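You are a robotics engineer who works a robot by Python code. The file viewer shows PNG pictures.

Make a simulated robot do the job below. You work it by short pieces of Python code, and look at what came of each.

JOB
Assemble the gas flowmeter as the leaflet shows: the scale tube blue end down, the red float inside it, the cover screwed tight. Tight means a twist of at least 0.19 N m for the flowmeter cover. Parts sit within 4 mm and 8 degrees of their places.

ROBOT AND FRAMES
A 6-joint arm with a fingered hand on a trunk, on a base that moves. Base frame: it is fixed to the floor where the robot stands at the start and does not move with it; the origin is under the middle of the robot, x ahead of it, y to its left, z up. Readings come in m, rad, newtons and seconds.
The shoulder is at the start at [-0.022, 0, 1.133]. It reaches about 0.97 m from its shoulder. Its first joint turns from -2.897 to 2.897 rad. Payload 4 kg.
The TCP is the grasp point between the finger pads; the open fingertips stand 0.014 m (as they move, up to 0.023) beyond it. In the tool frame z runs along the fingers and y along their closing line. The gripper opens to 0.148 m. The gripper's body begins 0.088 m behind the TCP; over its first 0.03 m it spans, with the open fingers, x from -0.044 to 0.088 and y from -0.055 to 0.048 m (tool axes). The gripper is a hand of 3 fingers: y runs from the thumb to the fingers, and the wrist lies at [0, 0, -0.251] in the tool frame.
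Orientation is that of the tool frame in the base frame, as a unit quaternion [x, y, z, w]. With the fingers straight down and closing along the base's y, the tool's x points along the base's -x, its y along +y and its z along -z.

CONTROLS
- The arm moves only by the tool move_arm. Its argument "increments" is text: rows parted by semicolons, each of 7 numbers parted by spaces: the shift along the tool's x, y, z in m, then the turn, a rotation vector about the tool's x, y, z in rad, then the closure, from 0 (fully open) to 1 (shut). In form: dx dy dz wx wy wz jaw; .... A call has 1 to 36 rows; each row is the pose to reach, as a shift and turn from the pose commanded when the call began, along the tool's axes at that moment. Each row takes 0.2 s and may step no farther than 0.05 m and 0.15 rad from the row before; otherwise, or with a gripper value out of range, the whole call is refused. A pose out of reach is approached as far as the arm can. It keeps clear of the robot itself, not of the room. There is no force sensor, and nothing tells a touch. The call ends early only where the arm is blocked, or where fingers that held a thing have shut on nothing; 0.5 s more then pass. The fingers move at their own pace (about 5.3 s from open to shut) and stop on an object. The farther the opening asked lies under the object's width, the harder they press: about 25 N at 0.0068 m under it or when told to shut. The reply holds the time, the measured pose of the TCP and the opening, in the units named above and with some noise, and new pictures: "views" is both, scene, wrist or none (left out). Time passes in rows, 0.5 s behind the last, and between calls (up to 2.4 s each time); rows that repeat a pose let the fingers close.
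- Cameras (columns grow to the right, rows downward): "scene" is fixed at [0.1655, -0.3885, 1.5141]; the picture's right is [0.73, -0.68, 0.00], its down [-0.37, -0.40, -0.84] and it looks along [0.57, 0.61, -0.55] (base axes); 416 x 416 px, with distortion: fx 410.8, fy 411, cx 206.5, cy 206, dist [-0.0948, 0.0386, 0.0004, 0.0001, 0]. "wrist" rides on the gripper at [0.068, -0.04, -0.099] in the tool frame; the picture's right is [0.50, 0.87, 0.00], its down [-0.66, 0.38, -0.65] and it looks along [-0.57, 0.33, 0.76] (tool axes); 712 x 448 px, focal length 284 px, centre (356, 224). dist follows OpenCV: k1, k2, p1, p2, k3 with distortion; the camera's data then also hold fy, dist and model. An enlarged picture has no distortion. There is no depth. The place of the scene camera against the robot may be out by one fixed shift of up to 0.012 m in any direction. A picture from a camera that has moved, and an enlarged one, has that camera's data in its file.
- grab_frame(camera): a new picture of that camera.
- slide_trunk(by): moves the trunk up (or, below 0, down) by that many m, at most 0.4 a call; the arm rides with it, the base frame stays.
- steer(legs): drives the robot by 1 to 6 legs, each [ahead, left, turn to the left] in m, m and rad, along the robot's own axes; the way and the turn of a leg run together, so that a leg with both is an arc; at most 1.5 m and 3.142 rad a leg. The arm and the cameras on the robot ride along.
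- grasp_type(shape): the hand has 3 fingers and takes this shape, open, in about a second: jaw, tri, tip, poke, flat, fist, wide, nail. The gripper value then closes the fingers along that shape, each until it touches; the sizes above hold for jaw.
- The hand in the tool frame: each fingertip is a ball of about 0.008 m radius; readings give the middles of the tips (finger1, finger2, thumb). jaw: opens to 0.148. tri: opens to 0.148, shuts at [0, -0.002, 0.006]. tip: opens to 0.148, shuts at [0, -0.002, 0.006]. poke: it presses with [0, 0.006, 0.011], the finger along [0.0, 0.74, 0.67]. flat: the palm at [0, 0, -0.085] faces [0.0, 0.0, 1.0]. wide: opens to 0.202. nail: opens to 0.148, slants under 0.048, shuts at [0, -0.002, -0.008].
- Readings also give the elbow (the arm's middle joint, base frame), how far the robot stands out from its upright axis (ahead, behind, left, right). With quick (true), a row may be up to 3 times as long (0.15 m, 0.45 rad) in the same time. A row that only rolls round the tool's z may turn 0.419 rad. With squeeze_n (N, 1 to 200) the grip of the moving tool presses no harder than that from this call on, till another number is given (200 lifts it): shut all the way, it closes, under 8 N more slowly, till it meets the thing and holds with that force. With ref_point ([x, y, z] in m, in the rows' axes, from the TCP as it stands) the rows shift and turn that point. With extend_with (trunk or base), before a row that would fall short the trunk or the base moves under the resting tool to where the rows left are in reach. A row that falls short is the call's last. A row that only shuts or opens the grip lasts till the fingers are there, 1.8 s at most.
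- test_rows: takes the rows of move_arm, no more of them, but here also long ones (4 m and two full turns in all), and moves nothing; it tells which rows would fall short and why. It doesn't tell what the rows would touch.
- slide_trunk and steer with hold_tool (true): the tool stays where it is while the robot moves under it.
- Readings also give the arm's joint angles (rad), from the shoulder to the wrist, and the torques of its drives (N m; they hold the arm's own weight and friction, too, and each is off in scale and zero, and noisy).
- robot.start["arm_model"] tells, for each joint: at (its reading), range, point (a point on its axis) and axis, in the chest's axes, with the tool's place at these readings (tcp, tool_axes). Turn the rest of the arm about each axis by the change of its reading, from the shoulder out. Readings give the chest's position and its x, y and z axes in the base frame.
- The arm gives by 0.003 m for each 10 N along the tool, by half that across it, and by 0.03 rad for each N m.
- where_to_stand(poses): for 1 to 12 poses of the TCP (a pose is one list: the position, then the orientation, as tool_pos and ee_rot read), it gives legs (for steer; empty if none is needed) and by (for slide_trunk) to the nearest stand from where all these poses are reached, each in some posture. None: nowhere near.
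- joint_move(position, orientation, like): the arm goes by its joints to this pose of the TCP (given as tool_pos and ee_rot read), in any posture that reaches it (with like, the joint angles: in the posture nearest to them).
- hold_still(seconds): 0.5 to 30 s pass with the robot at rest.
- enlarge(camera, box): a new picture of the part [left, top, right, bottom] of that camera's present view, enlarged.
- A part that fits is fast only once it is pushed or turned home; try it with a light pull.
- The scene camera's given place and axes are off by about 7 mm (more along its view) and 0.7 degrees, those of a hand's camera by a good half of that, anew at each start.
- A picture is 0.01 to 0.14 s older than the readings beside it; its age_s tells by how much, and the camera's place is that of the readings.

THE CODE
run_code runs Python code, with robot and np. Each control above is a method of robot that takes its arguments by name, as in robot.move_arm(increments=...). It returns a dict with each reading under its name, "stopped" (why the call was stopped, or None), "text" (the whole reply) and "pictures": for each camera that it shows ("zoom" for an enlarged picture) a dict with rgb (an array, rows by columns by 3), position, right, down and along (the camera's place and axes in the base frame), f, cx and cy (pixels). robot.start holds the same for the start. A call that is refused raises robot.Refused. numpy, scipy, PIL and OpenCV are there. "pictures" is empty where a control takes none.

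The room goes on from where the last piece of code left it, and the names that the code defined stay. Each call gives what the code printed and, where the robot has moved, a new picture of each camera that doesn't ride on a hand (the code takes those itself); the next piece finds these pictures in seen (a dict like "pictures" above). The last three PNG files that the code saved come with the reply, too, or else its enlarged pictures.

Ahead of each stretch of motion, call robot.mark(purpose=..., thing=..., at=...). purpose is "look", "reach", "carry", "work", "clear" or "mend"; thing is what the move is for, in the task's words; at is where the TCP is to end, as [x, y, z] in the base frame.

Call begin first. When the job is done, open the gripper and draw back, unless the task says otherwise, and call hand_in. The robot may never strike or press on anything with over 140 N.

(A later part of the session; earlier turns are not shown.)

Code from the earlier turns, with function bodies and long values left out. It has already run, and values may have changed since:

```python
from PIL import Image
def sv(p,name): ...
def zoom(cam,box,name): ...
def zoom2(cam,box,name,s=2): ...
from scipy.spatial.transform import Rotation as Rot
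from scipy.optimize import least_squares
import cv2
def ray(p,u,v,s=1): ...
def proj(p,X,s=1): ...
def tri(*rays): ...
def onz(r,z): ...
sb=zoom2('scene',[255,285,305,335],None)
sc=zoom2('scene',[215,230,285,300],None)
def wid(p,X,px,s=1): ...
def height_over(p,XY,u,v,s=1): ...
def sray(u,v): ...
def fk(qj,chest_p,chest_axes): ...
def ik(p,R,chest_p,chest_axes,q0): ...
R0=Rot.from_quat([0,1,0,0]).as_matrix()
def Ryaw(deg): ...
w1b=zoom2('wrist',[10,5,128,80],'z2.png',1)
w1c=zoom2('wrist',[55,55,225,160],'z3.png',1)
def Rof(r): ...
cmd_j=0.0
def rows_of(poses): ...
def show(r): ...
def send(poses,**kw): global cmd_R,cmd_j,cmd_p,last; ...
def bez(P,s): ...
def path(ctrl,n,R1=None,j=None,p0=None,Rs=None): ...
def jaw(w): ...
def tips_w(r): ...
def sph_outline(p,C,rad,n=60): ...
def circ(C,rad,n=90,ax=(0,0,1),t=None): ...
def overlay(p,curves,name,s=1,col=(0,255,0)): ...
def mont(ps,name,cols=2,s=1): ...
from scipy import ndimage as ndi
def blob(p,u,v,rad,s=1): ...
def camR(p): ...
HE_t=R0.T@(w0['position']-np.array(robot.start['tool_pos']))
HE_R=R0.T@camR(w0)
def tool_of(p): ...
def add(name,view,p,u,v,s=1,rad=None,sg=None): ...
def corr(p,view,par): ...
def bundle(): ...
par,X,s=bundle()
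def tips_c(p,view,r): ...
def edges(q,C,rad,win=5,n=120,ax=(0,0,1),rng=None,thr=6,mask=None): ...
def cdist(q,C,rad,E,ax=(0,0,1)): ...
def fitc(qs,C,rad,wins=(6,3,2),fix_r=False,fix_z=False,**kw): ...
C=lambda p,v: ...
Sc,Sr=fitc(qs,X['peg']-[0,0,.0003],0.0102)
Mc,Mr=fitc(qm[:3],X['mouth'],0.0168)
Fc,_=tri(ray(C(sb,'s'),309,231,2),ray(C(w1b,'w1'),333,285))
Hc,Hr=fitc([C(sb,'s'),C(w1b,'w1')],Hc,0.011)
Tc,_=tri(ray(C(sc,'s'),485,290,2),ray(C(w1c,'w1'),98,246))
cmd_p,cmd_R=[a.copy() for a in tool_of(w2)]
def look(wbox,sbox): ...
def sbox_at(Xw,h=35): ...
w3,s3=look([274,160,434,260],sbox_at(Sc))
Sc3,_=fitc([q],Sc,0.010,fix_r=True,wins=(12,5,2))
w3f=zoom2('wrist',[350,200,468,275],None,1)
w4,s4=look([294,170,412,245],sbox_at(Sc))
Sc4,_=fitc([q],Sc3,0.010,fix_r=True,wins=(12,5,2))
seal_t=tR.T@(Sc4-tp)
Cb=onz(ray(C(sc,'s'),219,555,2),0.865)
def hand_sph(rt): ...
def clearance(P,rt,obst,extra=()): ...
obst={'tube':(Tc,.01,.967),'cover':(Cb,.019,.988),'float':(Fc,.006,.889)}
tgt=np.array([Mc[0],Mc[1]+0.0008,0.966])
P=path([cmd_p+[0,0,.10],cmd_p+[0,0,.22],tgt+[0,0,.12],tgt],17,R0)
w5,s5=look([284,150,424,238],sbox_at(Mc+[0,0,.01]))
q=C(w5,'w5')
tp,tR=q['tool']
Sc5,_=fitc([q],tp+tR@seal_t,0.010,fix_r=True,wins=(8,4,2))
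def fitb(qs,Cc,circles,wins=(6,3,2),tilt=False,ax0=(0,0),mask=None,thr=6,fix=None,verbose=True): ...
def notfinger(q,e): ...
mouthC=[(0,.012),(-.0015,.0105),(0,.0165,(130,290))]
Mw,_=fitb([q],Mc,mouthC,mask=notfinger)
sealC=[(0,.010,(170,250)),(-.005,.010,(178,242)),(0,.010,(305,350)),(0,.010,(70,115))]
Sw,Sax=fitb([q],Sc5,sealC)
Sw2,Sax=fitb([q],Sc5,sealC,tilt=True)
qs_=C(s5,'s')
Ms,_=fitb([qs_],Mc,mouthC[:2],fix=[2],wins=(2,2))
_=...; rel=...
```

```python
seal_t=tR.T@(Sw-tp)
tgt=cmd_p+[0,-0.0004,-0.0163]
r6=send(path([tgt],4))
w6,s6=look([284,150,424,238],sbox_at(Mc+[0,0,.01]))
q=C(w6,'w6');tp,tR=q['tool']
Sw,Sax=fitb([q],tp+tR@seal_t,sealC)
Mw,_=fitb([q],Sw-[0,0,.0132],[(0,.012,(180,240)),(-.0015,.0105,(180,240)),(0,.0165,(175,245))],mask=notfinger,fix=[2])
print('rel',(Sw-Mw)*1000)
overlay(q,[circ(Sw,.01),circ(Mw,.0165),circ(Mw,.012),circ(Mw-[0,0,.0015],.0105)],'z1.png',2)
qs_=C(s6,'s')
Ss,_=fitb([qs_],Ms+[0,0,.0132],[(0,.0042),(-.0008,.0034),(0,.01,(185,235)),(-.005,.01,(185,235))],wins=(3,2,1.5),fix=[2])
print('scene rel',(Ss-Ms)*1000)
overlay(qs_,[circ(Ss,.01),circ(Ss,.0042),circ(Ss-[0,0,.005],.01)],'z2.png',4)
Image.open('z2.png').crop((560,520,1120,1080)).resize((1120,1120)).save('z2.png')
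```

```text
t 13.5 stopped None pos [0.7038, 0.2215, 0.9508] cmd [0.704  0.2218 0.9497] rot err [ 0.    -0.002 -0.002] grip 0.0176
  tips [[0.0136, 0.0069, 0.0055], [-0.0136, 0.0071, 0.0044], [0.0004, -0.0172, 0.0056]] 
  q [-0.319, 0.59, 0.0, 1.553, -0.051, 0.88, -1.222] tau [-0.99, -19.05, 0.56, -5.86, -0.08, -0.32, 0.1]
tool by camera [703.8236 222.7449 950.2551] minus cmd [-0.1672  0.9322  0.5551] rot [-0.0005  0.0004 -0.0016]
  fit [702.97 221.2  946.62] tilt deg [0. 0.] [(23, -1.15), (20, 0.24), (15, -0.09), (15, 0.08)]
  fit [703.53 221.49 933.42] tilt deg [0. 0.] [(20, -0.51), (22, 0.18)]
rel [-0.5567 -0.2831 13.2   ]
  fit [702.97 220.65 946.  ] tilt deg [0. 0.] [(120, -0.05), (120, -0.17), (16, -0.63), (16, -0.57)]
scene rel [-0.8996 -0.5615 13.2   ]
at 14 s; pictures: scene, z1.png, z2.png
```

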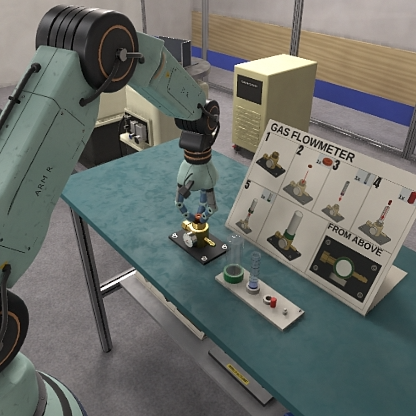

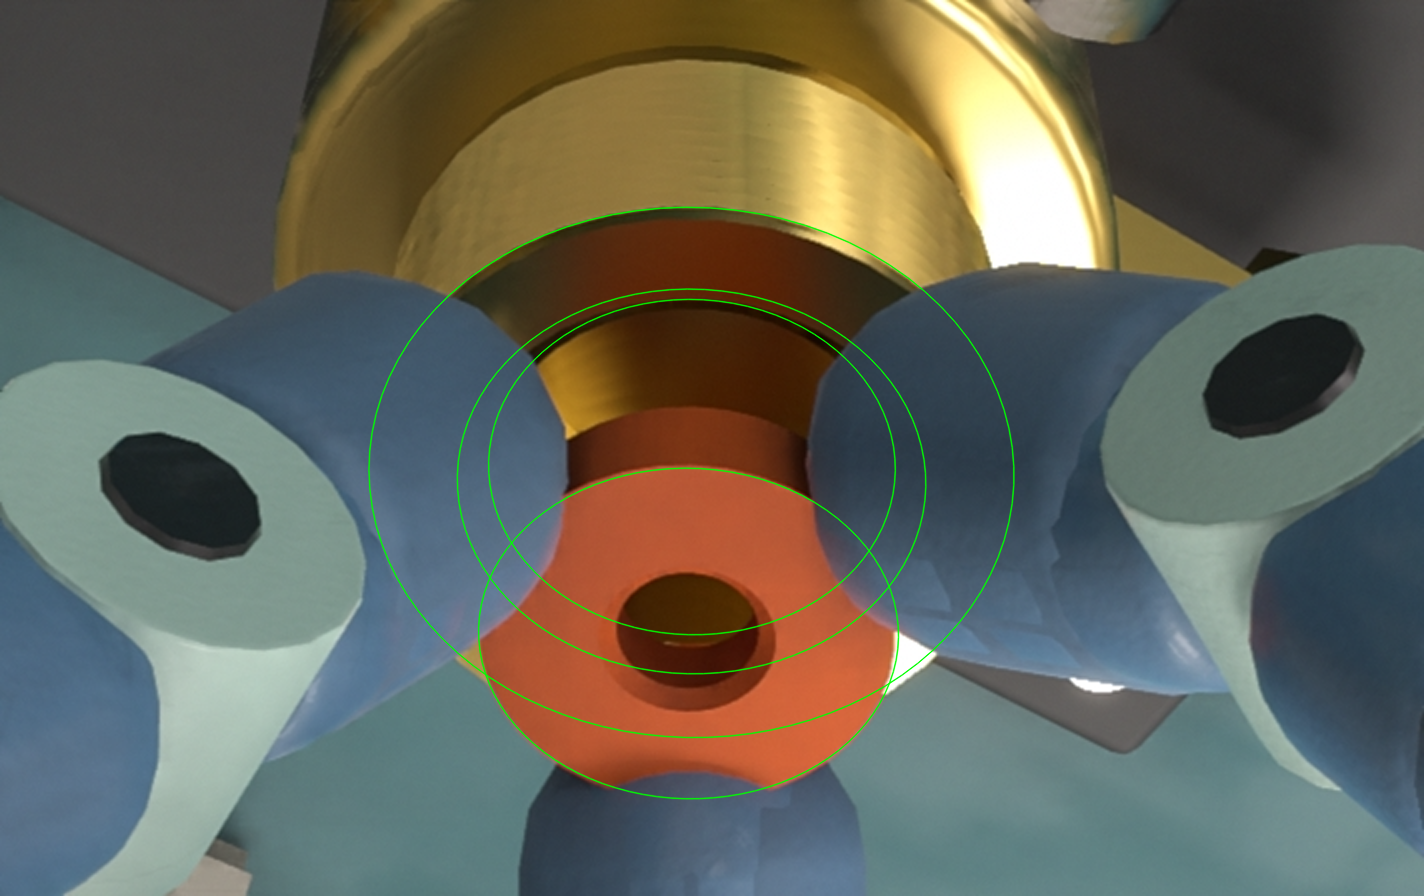

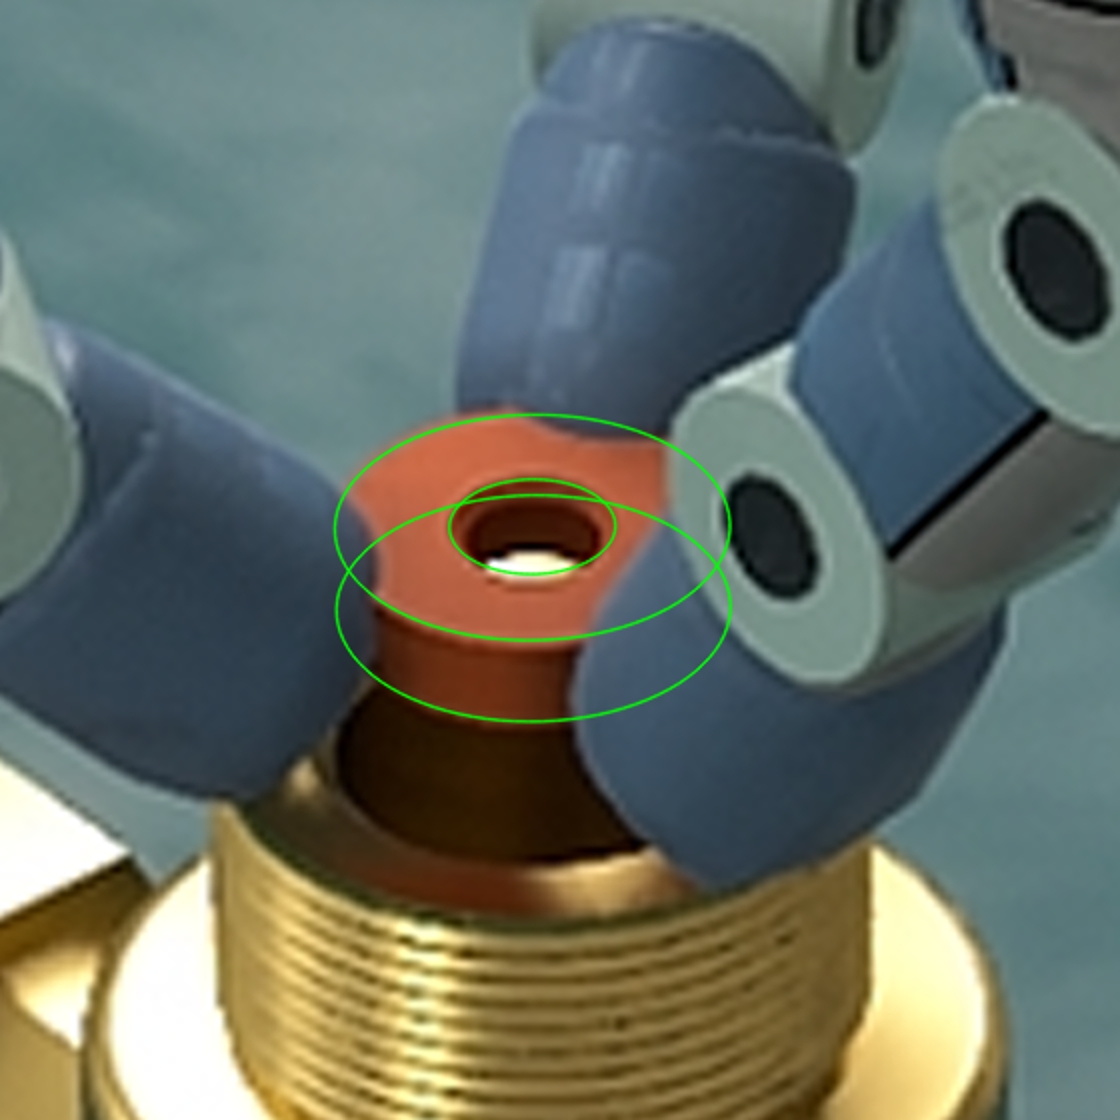

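```python
Mw,_=fitb([q],Mw+[.0004,.0002,0],[(-.0015,.0105,(175,245)),(0,.0165,(180,240)),(0,.0165,(70,80)),(0,.0165,(342,348))],wins=(2,2,1.5))
def shifted(q,d):
    q=dict(q);q['position']=q['position']+d;return q
qw=shifted(q,Ms-Mw)
S2,ax2=fitb([qw],Sw+Ms-Mw,sealC+[(-.0008,.00345,(330,450))],tilt=True,wins=(4,2,2))
S3,ax3=fitb([qs_],S2,[(0,.0042),(0,.01,(185,235)),(-.005,.01,(185,235)),(0,.01,(60,105))],wins=(3,2,1.5),fix=[2],ax0=ax2[:2])
print('seal mid rel mouth: wrist',(S2-ax2*.0025-Ms)*1000,'scene',(S3-ax2*.0025-Ms)*1000)
overlay(qw,[circ(S2,.01,ax=ax2),circ(S2-ax2*.005,.01,ax=ax2),circ(Ms,.0165),circ(Ms-[0,0,.0015],.0105)],'z1.png',2)
```

```text
fit [704.11 221.84 933.27] tilt deg [0. 0.] [(22, -0.28), (18, 0.51), (12, -0.11), (12, -0.01)]
  fit [703.24 220.77 945.43] tilt deg [-1.26 -1.63] [(23, 0.03), (20, -0.07), (15, 0.05), (15, -0.1), (40, 0.03)]
  fit [703.47 221.21 945.43] tilt deg [-1.26 -1.62] [(120, 0.01), (16, -0.04), (16, -0.2), (15, 0.02)]
seal mid rel mouth: wrist [-0.5653 -0.3695 10.1278] scene [-0.3447  0.0682 10.1278]
at 14 s; pictures: z1.png
```

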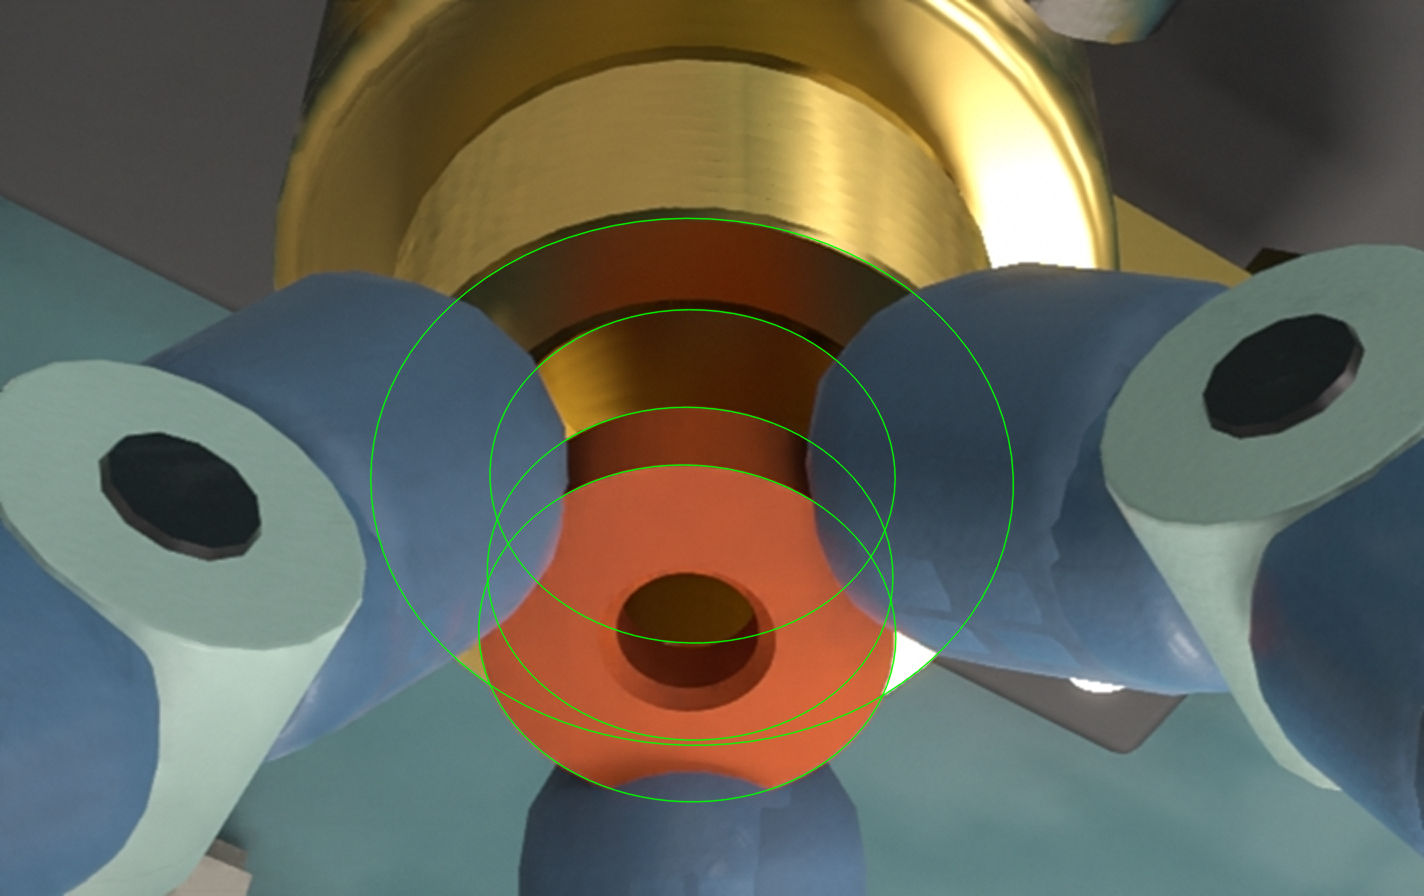

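```python
tgt=cmd_p+[0.0005,0.0002,0]
r7=send([(cmd_p+[0.0004,0.00016,0],R0,1.0),(tgt,R0,1.0),(tgt,R0,jaw(0.030))])
w7,s7=look([294,165,412,240],sbox_at(Mc+[0,0,.01]))
overlay(w7,[],'z1.png',2);overlay(s7,[],'z2.png',2)
```

```text
t 14.8 stopped None pos [0.704, 0.2238, 0.9513] cmd [0.7045 0.222  0.9497] rot err [ 0.    -0.002 -0.002] grip 0.0301
  tips [[0.0198, 0.0104, 0.0061], [-0.0197, 0.0119, 0.006], [0.0002, -0.0229, 0.0063]] 
  q [-0.319, 0.592, 0.0, 1.55, -0.051, 0.881, -1.22] tau [-0.8, -18.86, 0.13, -6.1, -0.12, -0.3, 0.13]
tool by camera [702.9959 222.8749 949.0381] minus cmd [-1.4949  0.8622 -0.6619] rot [-0.0025 -0.0005 -0.0011]
at 15 s; pictures: scene, z1.png, z2.png
```

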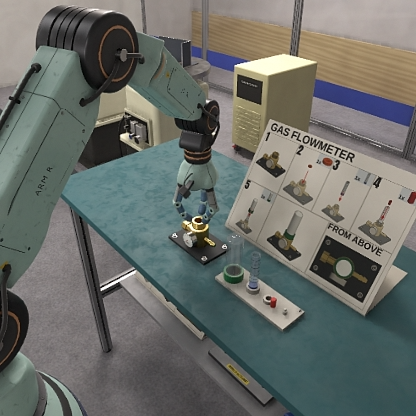

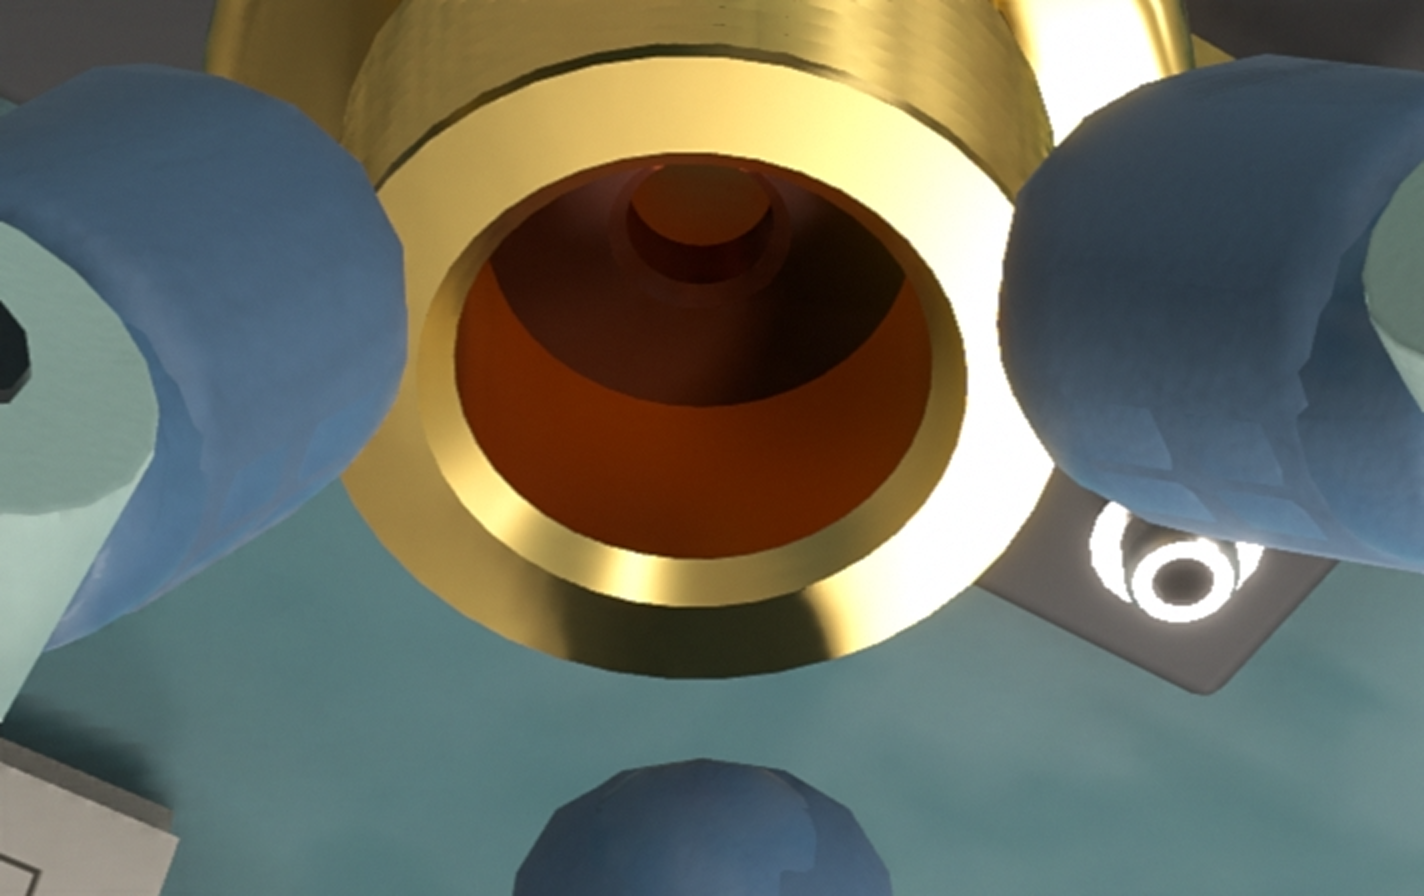

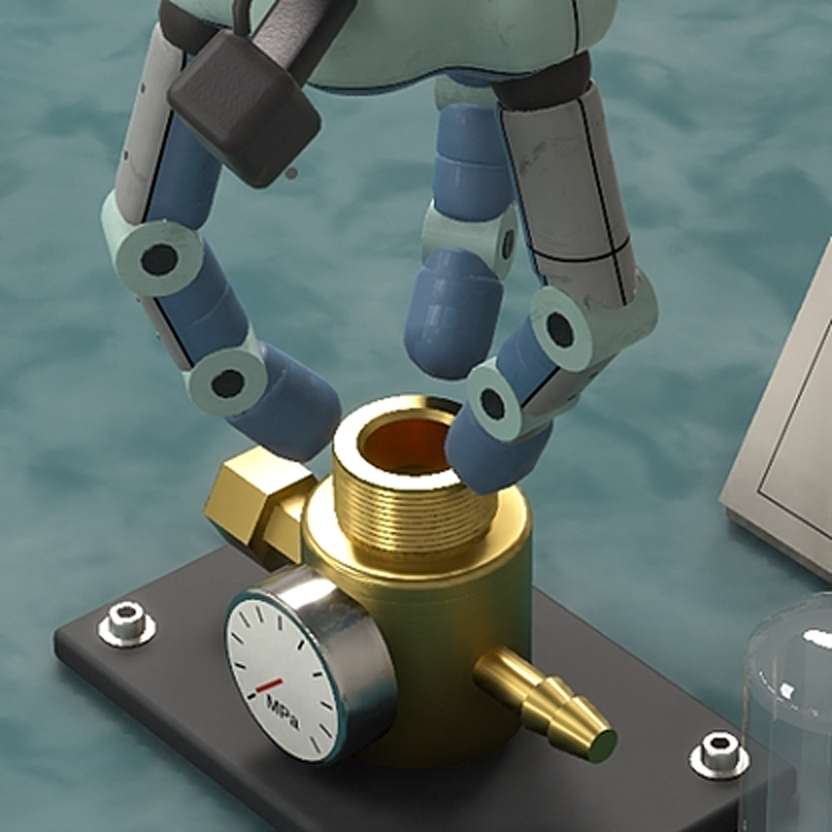

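```python
q=C(w7,'w7');tp,tR=q['tool']
Mw,_=fitb([q],Mc,[(0,.012),(-.0015,.0105)],wins=(12,4,2),mask=notfinger)
print('mouth in tool',tR.T@(Mw-tp)*1000,' mouth in cmd frame',(cmd_p+Mw-tp)*1000)
Mcmd=cmd_p+Mw-tp
Sb,_=fitb([q],Mw-[0,0,.013],[(0,.01,(-45,105)),(-.0008,.00345,(-50,110))],wins=(6,3,2),thr=2)
print('seal rel',(Sb-Mw)*1000)
overlay(q,[circ(Mw,.012),circ(Sb,.01),circ(Sb,.0042)],'z1.png',1)
qt=[C(sc,'s'),C(w1c,'w1')]
Tc,Tr=fitc(qt,Tc,0.0099,thr=2,wins=(3,2))
Ti,Tir=fitc(qt,Tc,0.0068,thr=2,wins=(3,2))
Th,_=tri(ray(qt[0],452,660,2),ray(qt[1],338,135));Th,Thr=fitc(qt,Th,0.0155,thr=3,wins=(3,2))
overlay(qt[1],[circ(Tc,Tr),circ(Ti,Tir),circ(Th,Thr)],'z2.png',2)
wf=robot.grab_frame(camera='wrist')['pictures']['wrist'];sv(wf,'z3.png')
```

```text
fit [702.64 221.16 932.1 ] tilt deg [0. 0.] [(115, -0.01), (113, 0.05)]
mouth in tool [ 0.3617 -1.6767 16.9375]  mouth in cmd frame [704.136  220.2941 932.7666]
  fit [702.89 221.42 918.73] tilt deg [0. 0.] [(50, 0.0), (51, 0.05)]
seal rel [  0.2471   0.2677 -13.3724]
  fit [677.24  16.99 966.27] dia 20.07 [(120, 0.2), (120, 0.15)]
  fit [677.21  17.   965.27] dia 13.47 [(120, 0.16), (120, 0.2)]
  fit [677.2   17.13 878.21] dia 30.03 [(117, 0.15), (104, 0.15)]
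at 15 s; pictures: z1.png, z2.png, z3.png
```

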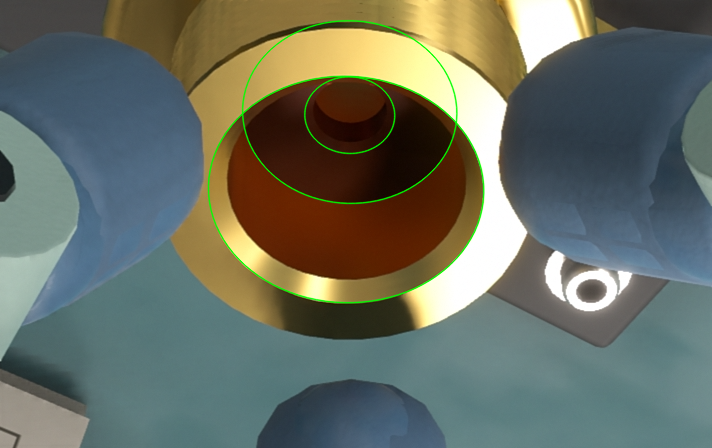

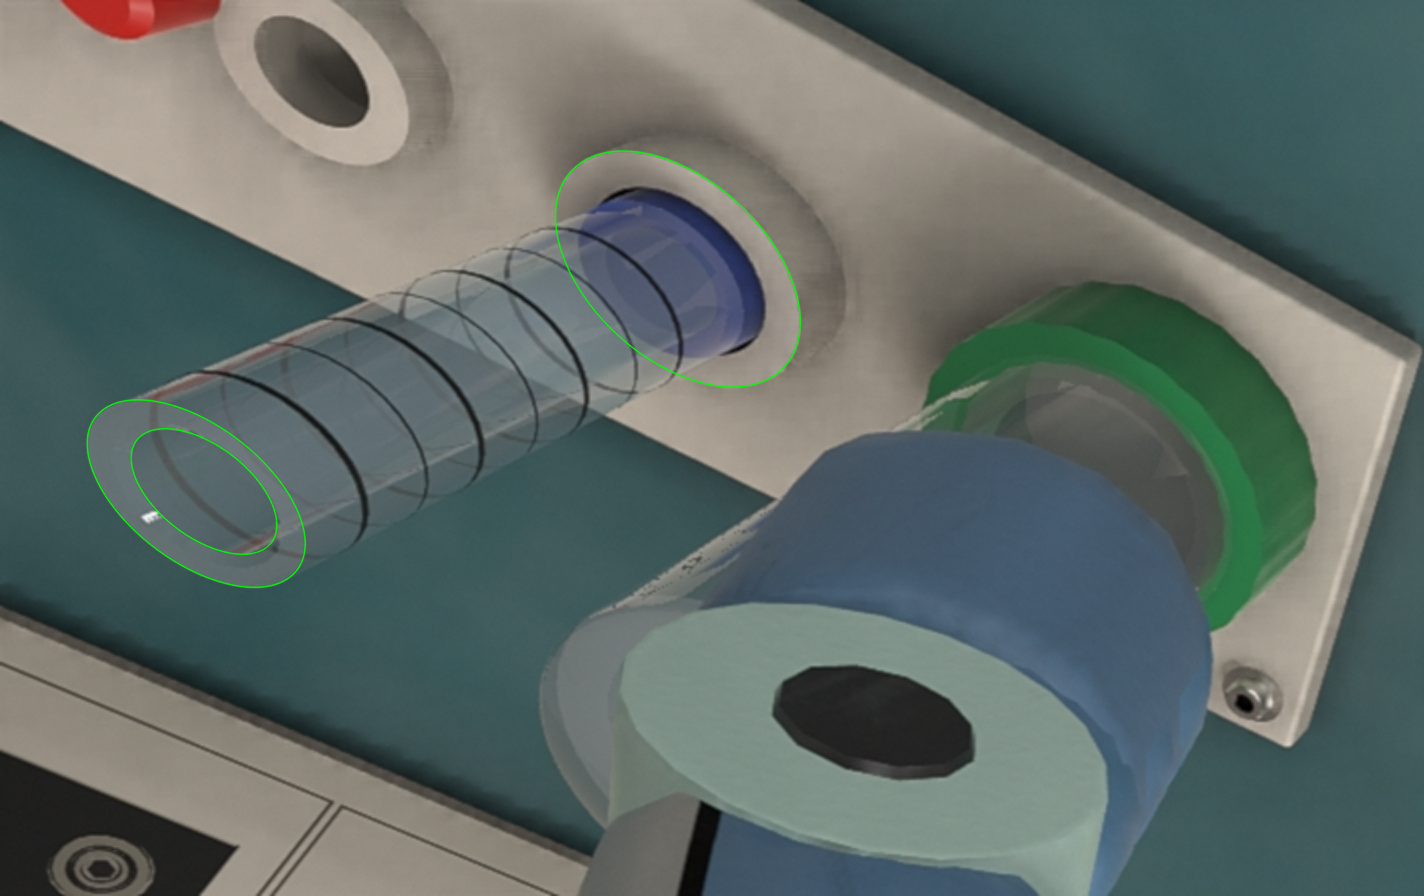

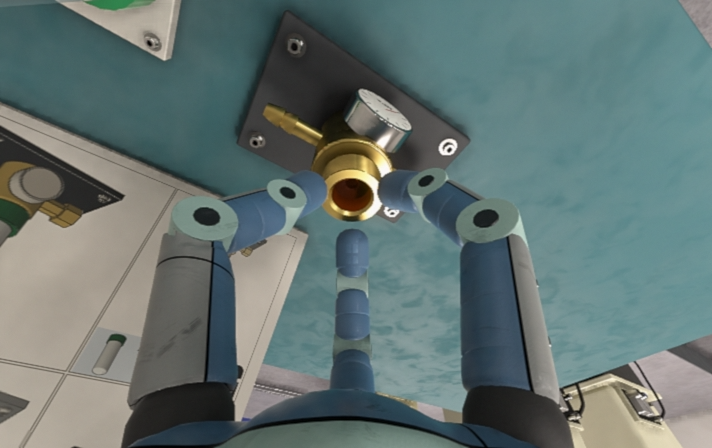

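```python
def path2(segs,n,R1=None,j=None,rspan=(0,1)):
    R1=cmd_R if R1 is None else R1; j=cmd_j if j is None else j
    pts=[];p0=cmd_p
    for c in segs:
        pts+=[bez([p0]+list(c),s) for s in np.linspace(0,1,200)];p0=np.array(c[-1])
    pts=np.array(pts);L=np.r_[0,np.cumsum(np.linalg.norm(np.diff(pts,axis=0),axis=1))]
    w=Rot.from_matrix(cmd_R.T@R1).as_rotvec();out=[]
    for i in range(1,n+1):
        e=(1-np.cos(np.pi*i/n))/2
        u=np.clip((i/n-rspan[0])/(rspan[1]-rspan[0]),0,1);er=0.5*u+0.5*(1-np.cos(np.pi*u))/2
        out.append((np.array([np.interp(e*L[-1],L,pts[:,k]) for k in range(3)]),cmd_R@Rot.from_rotvec(w*er).as_matrix(),j))
    return out
Z=lambda p,z:np.array([p[0],p[1],z])
tgt=np.array([Tc[0],Tc[1]+0.0002,0.928])
P=path2([[Z(cmd_p,1.05),Z(tgt,1.075),Z(tgt,1.0)],[tgt]],17,R0,jaw(0.034))
print(np.array([p[0] for p in P]))
cl=clearance(P,0.025,obst);print(cl)
assert cl['cover']>0.012 and cl['tube']>0.003
robot.mark(purpose='reach',thing='scale tube',at=tgt.tolist())
r8=send(P)
w8,s8=look([214,110,494,286],sbox_at(Z(Tc,0.92)))
q=C(w8,'w8');tp,tR=q['tool']
overlay(q,[circ(Th,.015),circ(Z(Tc,.92),.01)],'z1.png',2);overlay(s8,[],'z2.png',2)
```

```text
[[0.7045 0.222  0.9526]
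 [0.7044 0.2211 0.9613]
 [0.7039 0.2173 0.9751]
 [0.7026 0.208  0.9918]
 [0.7005 0.1919 1.0089]
 [0.6975 0.1694 1.0237]
 [0.6939 0.1421 1.035 ]
 [0.6898 0.1117 1.0419]
 [0.6856 0.0801 1.0434]
 [0.6815 0.0495 1.038 ]
 [0.6783 0.0249 1.0222]
 [0.6772 0.0172 0.9968]
 [0.6772 0.0172 0.9732]
 [0.6772 0.0172 0.9539]
 [0.6772 0.0172 0.9397]
 [0.6772 0.0172 0.9309]
 [0.6772 0.0172 0.928 ]]
{'tube': np.float64(0.0041), 'cover': np.float64(0.0195), 'float': np.float64(0.0346)}
t 18.6 stopped None pos [0.6769, 0.0173, 0.929] cmd [0.6772 0.0172 0.928 ] rot err [ 0.    -0.002 -0.002] grip 0.0346
  tips [[0.0222, 0.0131, 0.0059], [-0.022, 0.0128, 0.0057], [0.0004, -0.0252, 0.0056]] 
  q [0.063, 0.511, 0.0, 1.778, 0.012, 0.728, -1.642] tau [-0.27, -17.04, 0.16, -4.79, -0.02, -0.33, 0.14]
tool by camera [678.8684  16.2178 928.6166] minus cmd [ 1.6254 -0.9728  0.6166] rot [-0.0001  0.0012  0.0004]
at 19 s; pictures: scene, z1.png, z2.png
```

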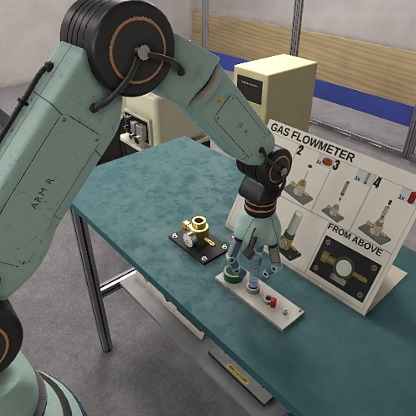

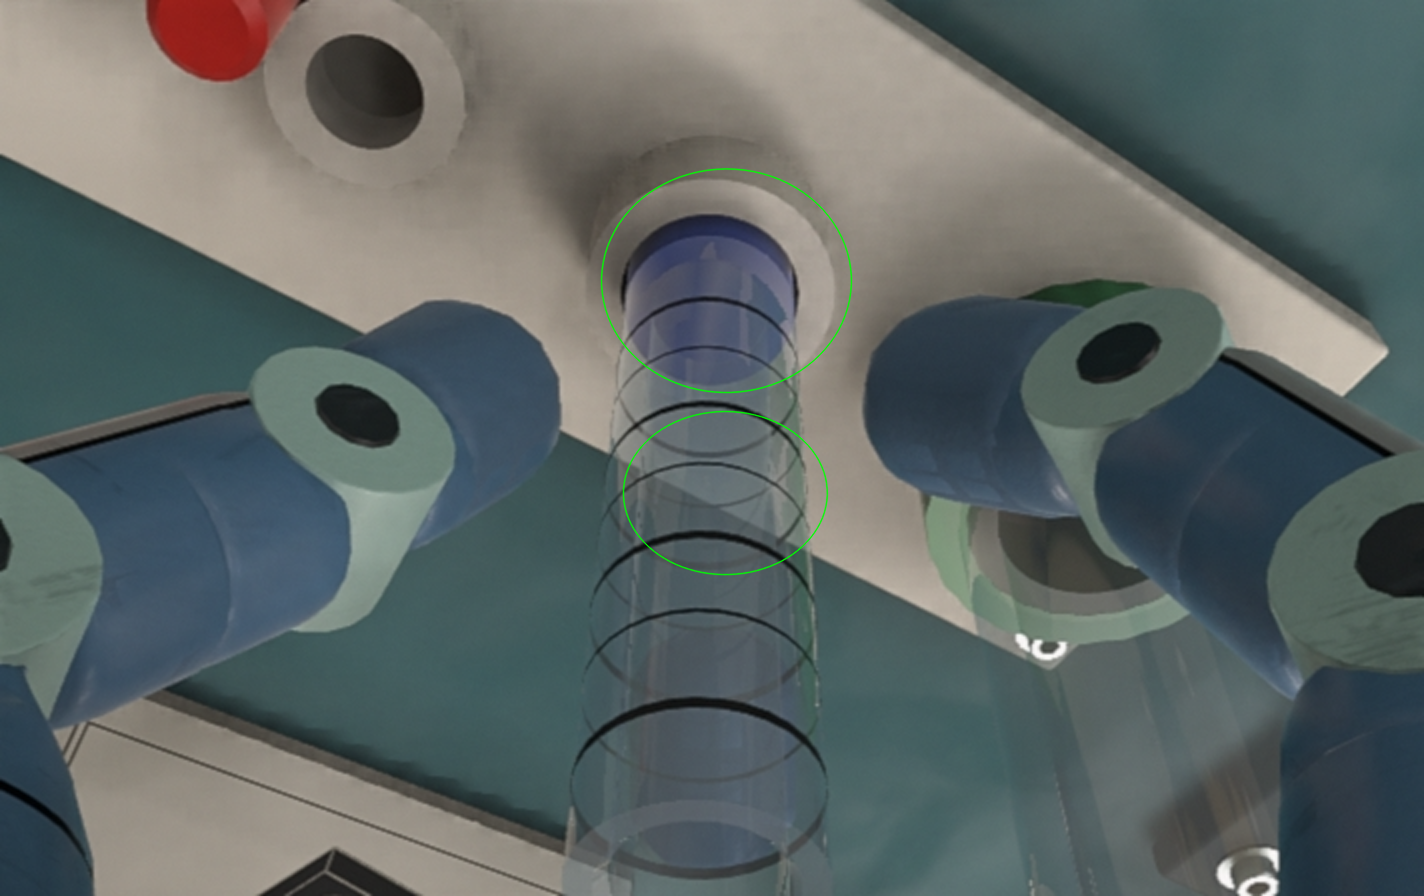

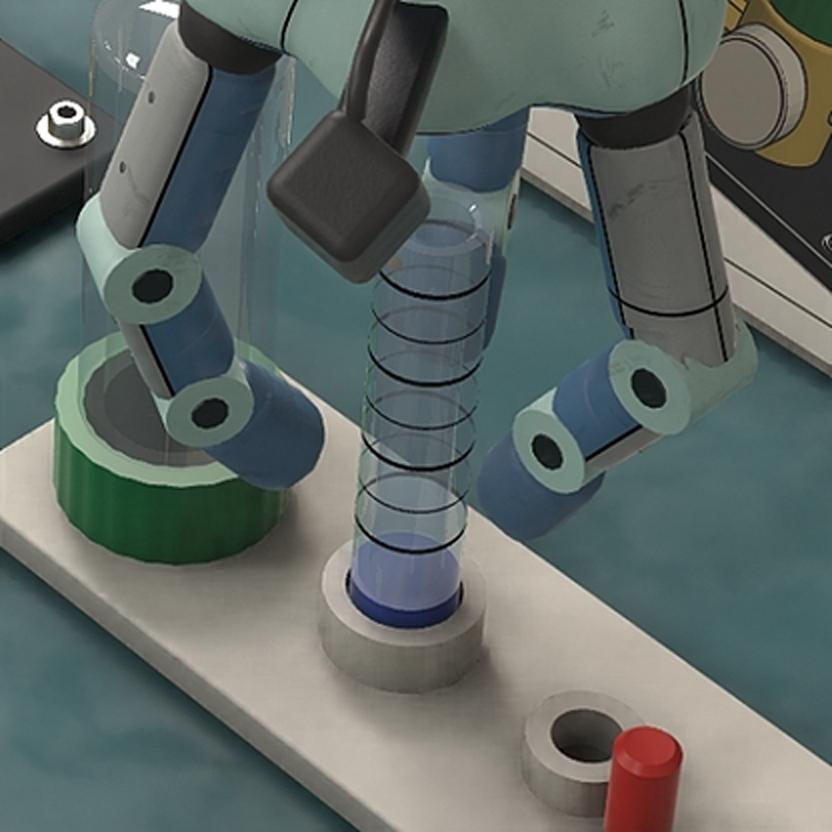

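```python
w8b=zoom2('wrist',[284,125,424,213],None,1)
w8f=zoom2('wrist',[215,85,333,160],None,1)
w8t=zoom2('wrist',[270,225,440,332],None,1)
w8c=zoom2('wrist',[380,150,600,400],None,1)
def CW(p):
    """wrist picture with the tool put at the commanded pose (readings are noisy)"""
    q=dict(p);t=cmd_p+cmd_R@(HE_t+par['he'][:3]);Rb=Rot.from_rotvec([0,0,-0.001]).as_matrix()@cmd_R
    t=cmd_p+Rb@(HE_t+par['he'][:3]);R=Rb@Rot.from_rotvec(par['he'][3:]).as_matrix()@HE_R
    q.update(position=t,right=R[:,0],down=R[:,1],along=R[:,2],tool=(cmd_p.copy(),Rb));return q
q=CW(w8b)
Th8,_=fitb([q],Th+[0,-.0007,0],[(0,.015,(110,310))],wins=(6,3,2),thr=2)
q2=CW(w8t)
Tt8,_=fitb([q2],Z(Th8,Th8[2]+.088),[(0,.01),(-.001,.00675)],wins=(5,3,2),thr=1.5)
print('holder rel',(Th8-cmd_p)*1000,'top rel',(Tt8-cmd_p)*1000)
qq=CW(w8);front=Z(Tt8,0)+0.01*np.array([-.866,-.5,0])
for v in (234,298,346,403,463,534,610,703): print(round((height_over(qq,front,705,v,2)[2]-Tt8[2])*1000,1),end=' ')
q3=CW(w8f)
H8,_=fitb([q3],Hc+Th8-Th,[(0,.011),(0,.0065)],wins=(6,3,2),thr=2)
qF=shifted(q3,Hc-H8)
Ft,Ftr=fitc([qF,C(sb,'s'),C(w1b,'w1'),shifted(C(w3f,'w3'),Sc-Sc3)],Fc,0.0044,wins=(4,2),thr=2)
Fs,Fsr=fitc([qF,C(sb,'s'),C(w1b,'w1'),shifted(C(w3f,'w3'),Sc-Sc3)],Ft-[0,0,.0015],0.006,wins=(3,2),thr=2)
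overlay(q,[circ(Th8,.015)],'z1.png',1);overlay(q2,[circ(Tt8,.01)],'z2.png',1)
overlay(qF,[circ(Hc,.011),circ(Ft,Ftr),circ(Fs,Fsr),circ(Z(Fs,.8678),Fsr)],'z3.png',2)
```

```text
fit [677.36  16.78 878.38] tilt deg [0. 0.] [(64, -0.02)]
  fit [677.28  16.56 966.4 ] tilt deg [0. 0.] [(120, -0.05), (119, 0.11)]
holder rel [  0.1119  -0.4069 -49.6189] top rel [ 0.033  -0.6346 38.3962]
-84.1 -69.6 -59.9 -49.6 -39.8 -29.6 -19.9 -9.5   fit [675.74 -28.15 875.61] tilt deg [0. 0.] [(113, 0.14), (120, -0.14)]
  fit [671.39 -43.99 887.98] dia 8.95 [(113, 0.23), (120, 0.15), (112, 0.35), (120, 1.14)]
  fit [671.4  -43.97 886.38] dia 11.94 [(120, 0.23), (120, 0.13), (120, 0.21), (120, 1.05)]
at 19 s; pictures: z1.png, z2.png, z3.png
```

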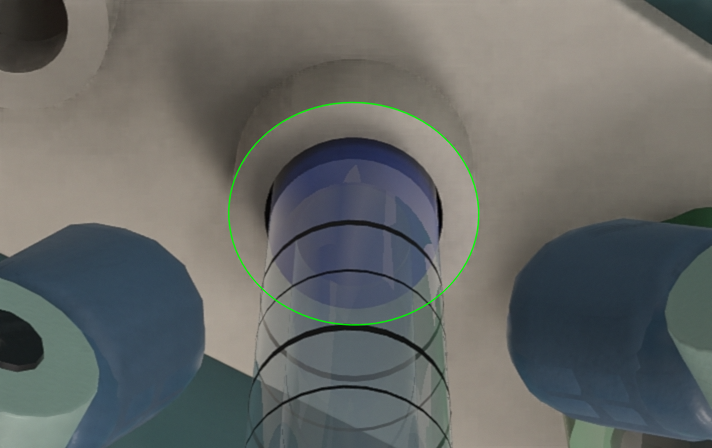

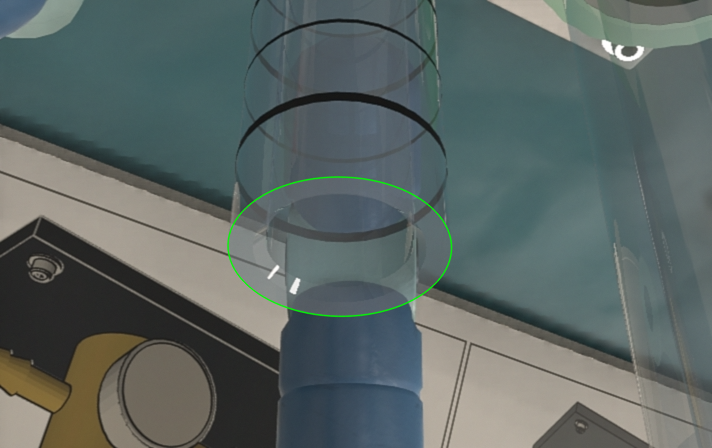

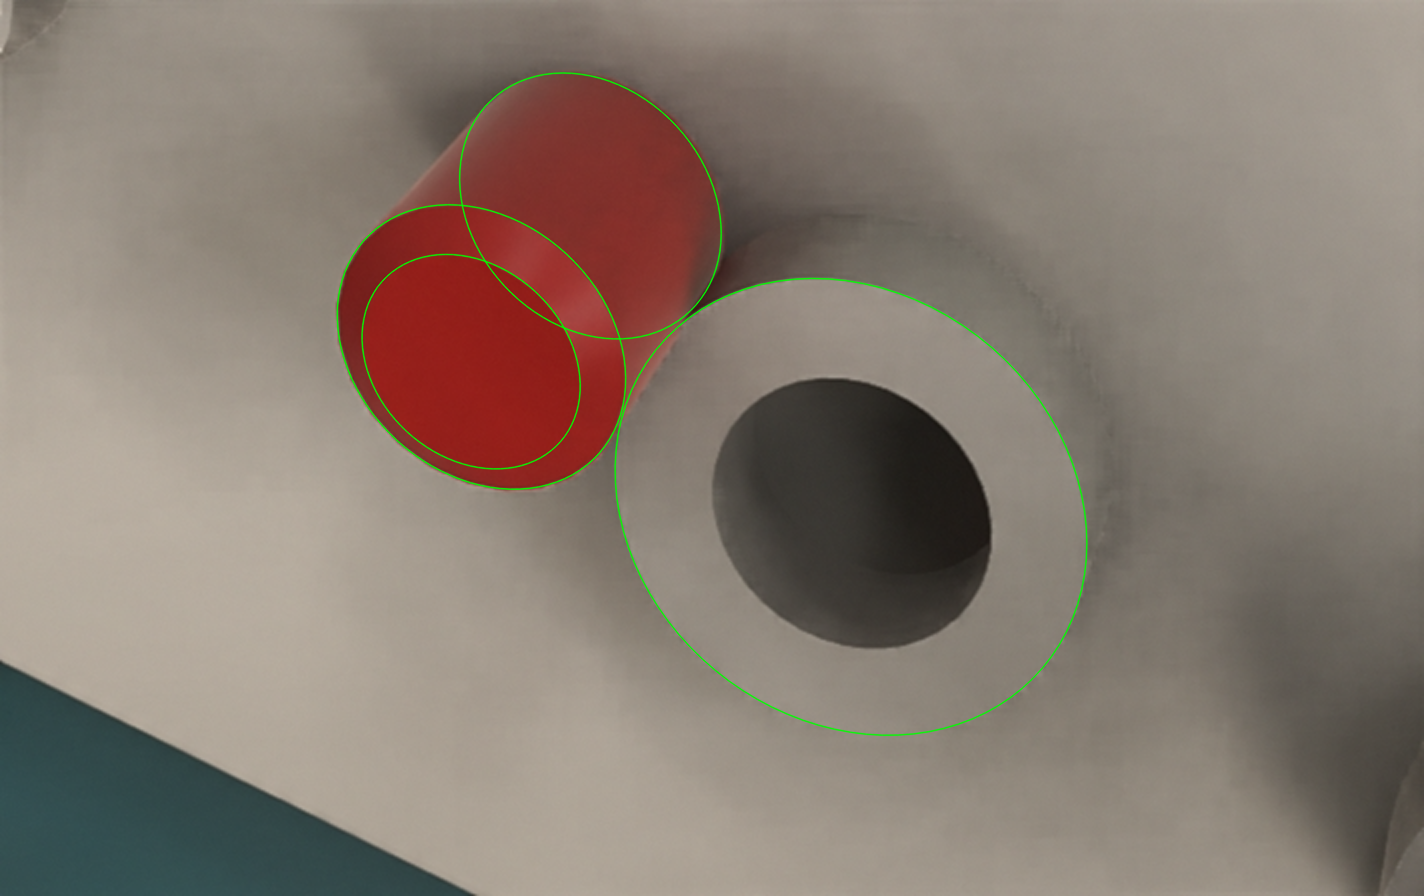

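```python
r9=send([(cmd_p,R0,1.0)],squeeze_n=10)
def tube_pose(top,ax,name=None):
    w=zoom2('wrist',[200,135,510,330],None,1);q=CW(w)
    wt=zoom2('wrist',[270,225,440,332],None,1);q2=CW(wt)
    T,_=fitb([q2],top,[(0,.01),(-.001,.00675)],wins=(9,4,2),thr=1.5,ax0=ax[:2])
    wb_=zoom2('wrist',[294,115,412,190],None,1);q3=CW(wb_)
    return T,q,q2,q3
T9,q,q2,q3=tube_pose(Tt8,np.array([0,0,1.]))
print((T9-cmd_p)*1000)
overlay(q,[circ(T9,.01),circ(Th8,.015)],'z1.png',2);overlay(q3,[circ(Th8,.015)],'z2.png',1);overlay(q2,[circ(T9,.01)],'z3.png',1)
```

```text
t 20.1 stopped None pos [0.677, 0.0173, 0.929] cmd [0.6772 0.0172 0.928 ] rot err [ 0.    -0.002 -0.002] grip 0.0181
  tips [[0.0123, 0.0076, 0.0048], [-0.0138, 0.0077, 0.0051], [0.0004, -0.0158, 0.0046]] 
  q [0.063, 0.51, 0.0, 1.778, 0.012, 0.728, -1.642] tau [-0.4, -17.47, -0.14, -5.19, -0.07, -0.29, 0.13]
  fit [674.38  14.52 969.22] tilt deg [0. 0.] [(49, 0.29), (62, -0.33)]
[-2.8594 -2.6736 41.2194]
at 20 s; pictures: scene, z1.png, z2.png, z3.png
```

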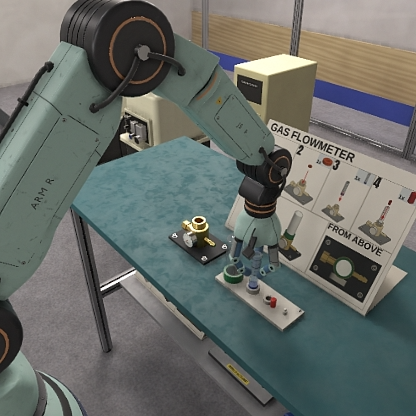

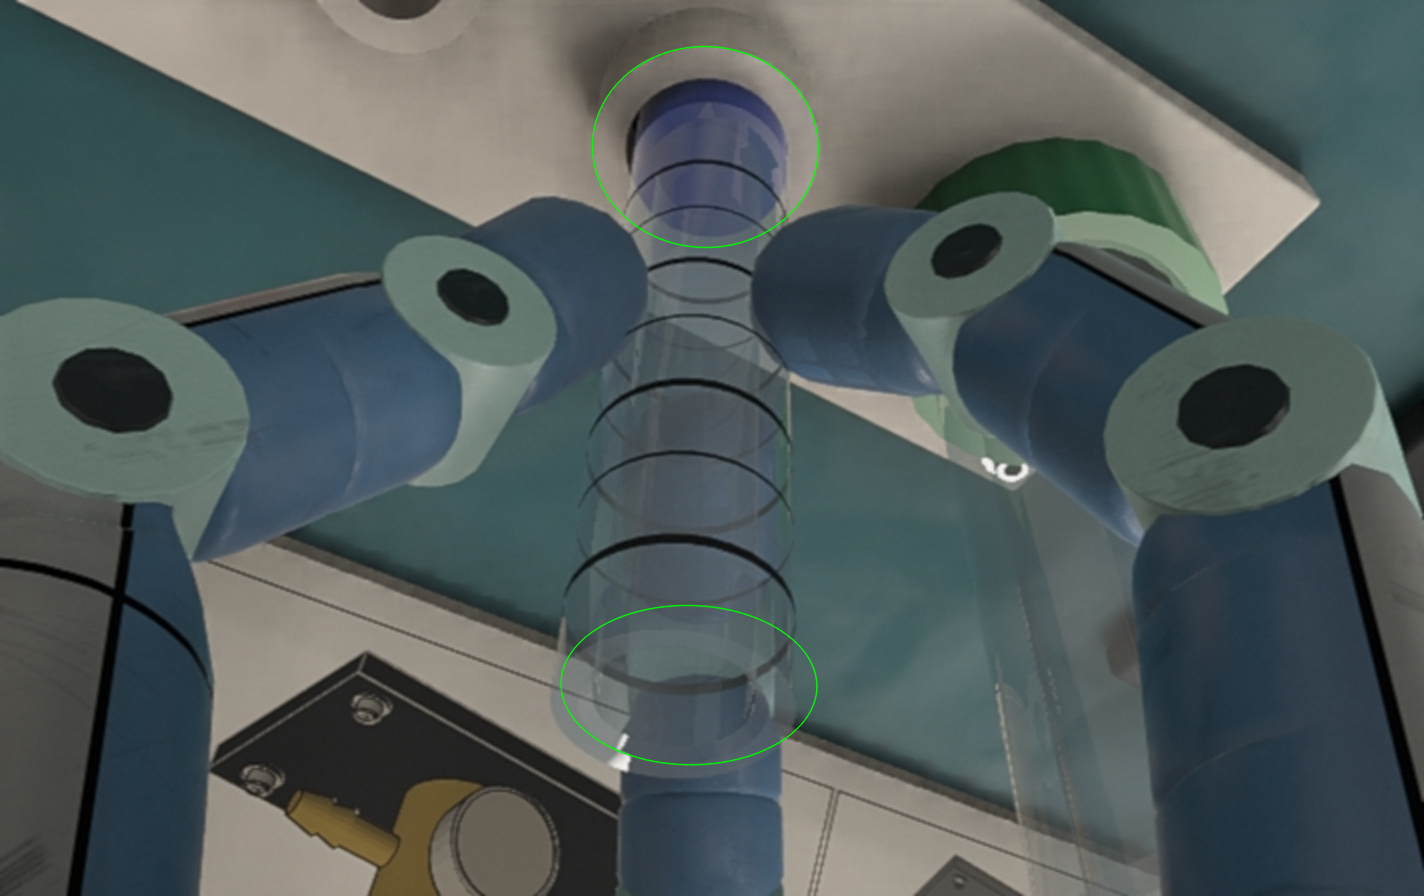

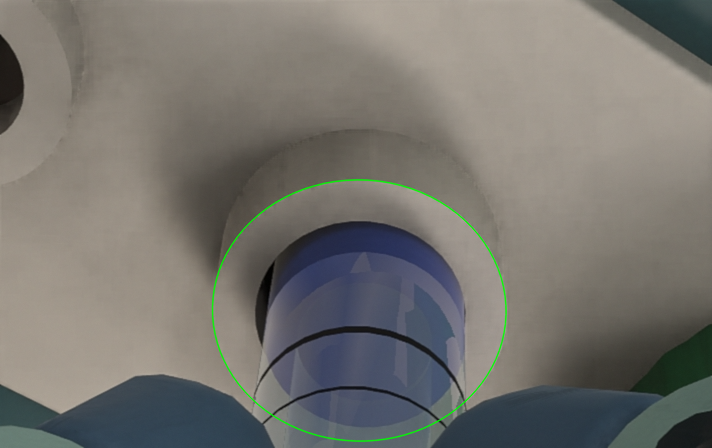

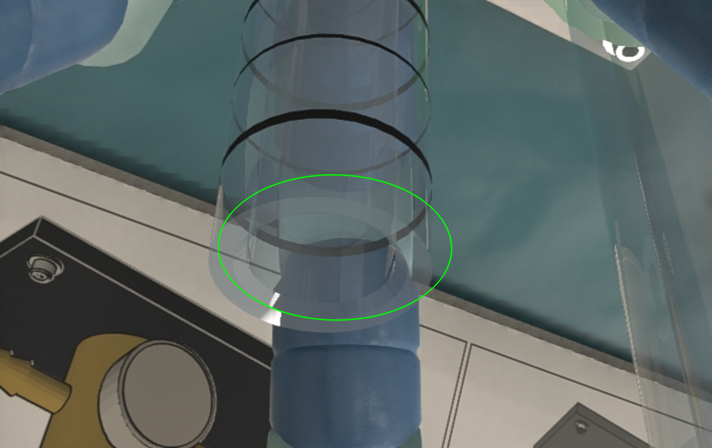

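```python
rings=[-.0096,-.0199,-.0296,-.0399,-.0496,-.0599,-.0696]
def ridge(q,sig):
    g=np.log(np.asarray(q['rgb']).astype(np.float32).mean(2)+15)
    bh=cv2.morphologyEx(g,cv2.MORPH_BLACKHAT,cv2.getStructuringElement(cv2.MORPH_ELLIPSE,(13,13)))
    return ndi.gaussian_filter(bh,sig)
from scipy.optimize import minimize
def fit_tube(qs,top,ax,sigs=(7,4,2,1.2)):
    mid=top-ax*.04
    x=np.r_[mid*1000,ax[:2]*40]
    for sg in sigs:
        Rs=[ridge(q,sg if q['rgb'].shape[1]>500 else max(1,sg/2)) for q in qs]
        def f(y):
            a=np.r_[y[3:]/40,1];a/=np.linalg.norm(a);T=y[:3]/1000+a*.04;tot=0
            for q,Rm in zip(qs,Rs):
                d=q['position']-T;az=np.arctan2(d[1],d[0]);t=az+np.linspace(-np.pi,np.pi,90)
                for dz in rings:
                    uv=proj(q,circ(T+a*dz,.0101,ax=a,t=t))
                    tot+=ndi.map_coordinates(Rm,[uv[:,1]-.5,uv[:,0]-.5],order=1).sum()
            return -tot
        s=minimize(f,x,method='Nelder-Mead',options=dict(initial_simplex=np.vstack([x,x+np.eye(5)*min(1,sg/4)]),xatol=.01,fatol=.001,maxfev=1500));x=s.x
    a=np.r_[x[3:]/40,1];a/=np.linalg.norm(a);T=x[:3]/1000+a*.04
    print('  tube top',np.round(T*1000,2),'bottom',np.round((T-a*.1)*1000,2),'tilt',np.round(np.degrees(a[:2]),2),'score',round(-s.fun,1))
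    return T,a
print('check on the free tube');fit_tube([CW(w8b),CW(w8t)],Tt8,np.array([0,0,1.]));fit_tube([CW(w8)],Tt8,np.array([0,0,1.]))
T9,a9=fit_tube([q,q2,q3],Tt8+[.0015,-.001,.0005],np.array([.015,-.02,1]))
overlay(q,[circ(T9+a9*d,.0101,ax=a9) for d in rings+[0]],'z1.png',2)
```

```text
check on the free tube
  tube top [677.33  16.57 966.52] bottom [677.4   16.84 866.53] tilt [-0.04 -0.16] score 223.5
  tube top [677.35  16.58 966.54] bottom [677.39  16.8  866.54] tilt [-0.03 -0.13] score 178.3
  tube top [679.09  15.59 967.68] bottom [676.61  17.55 867.73] tilt [ 1.42 -1.12] score 283.9
at 20 s; pictures: z1.png
```

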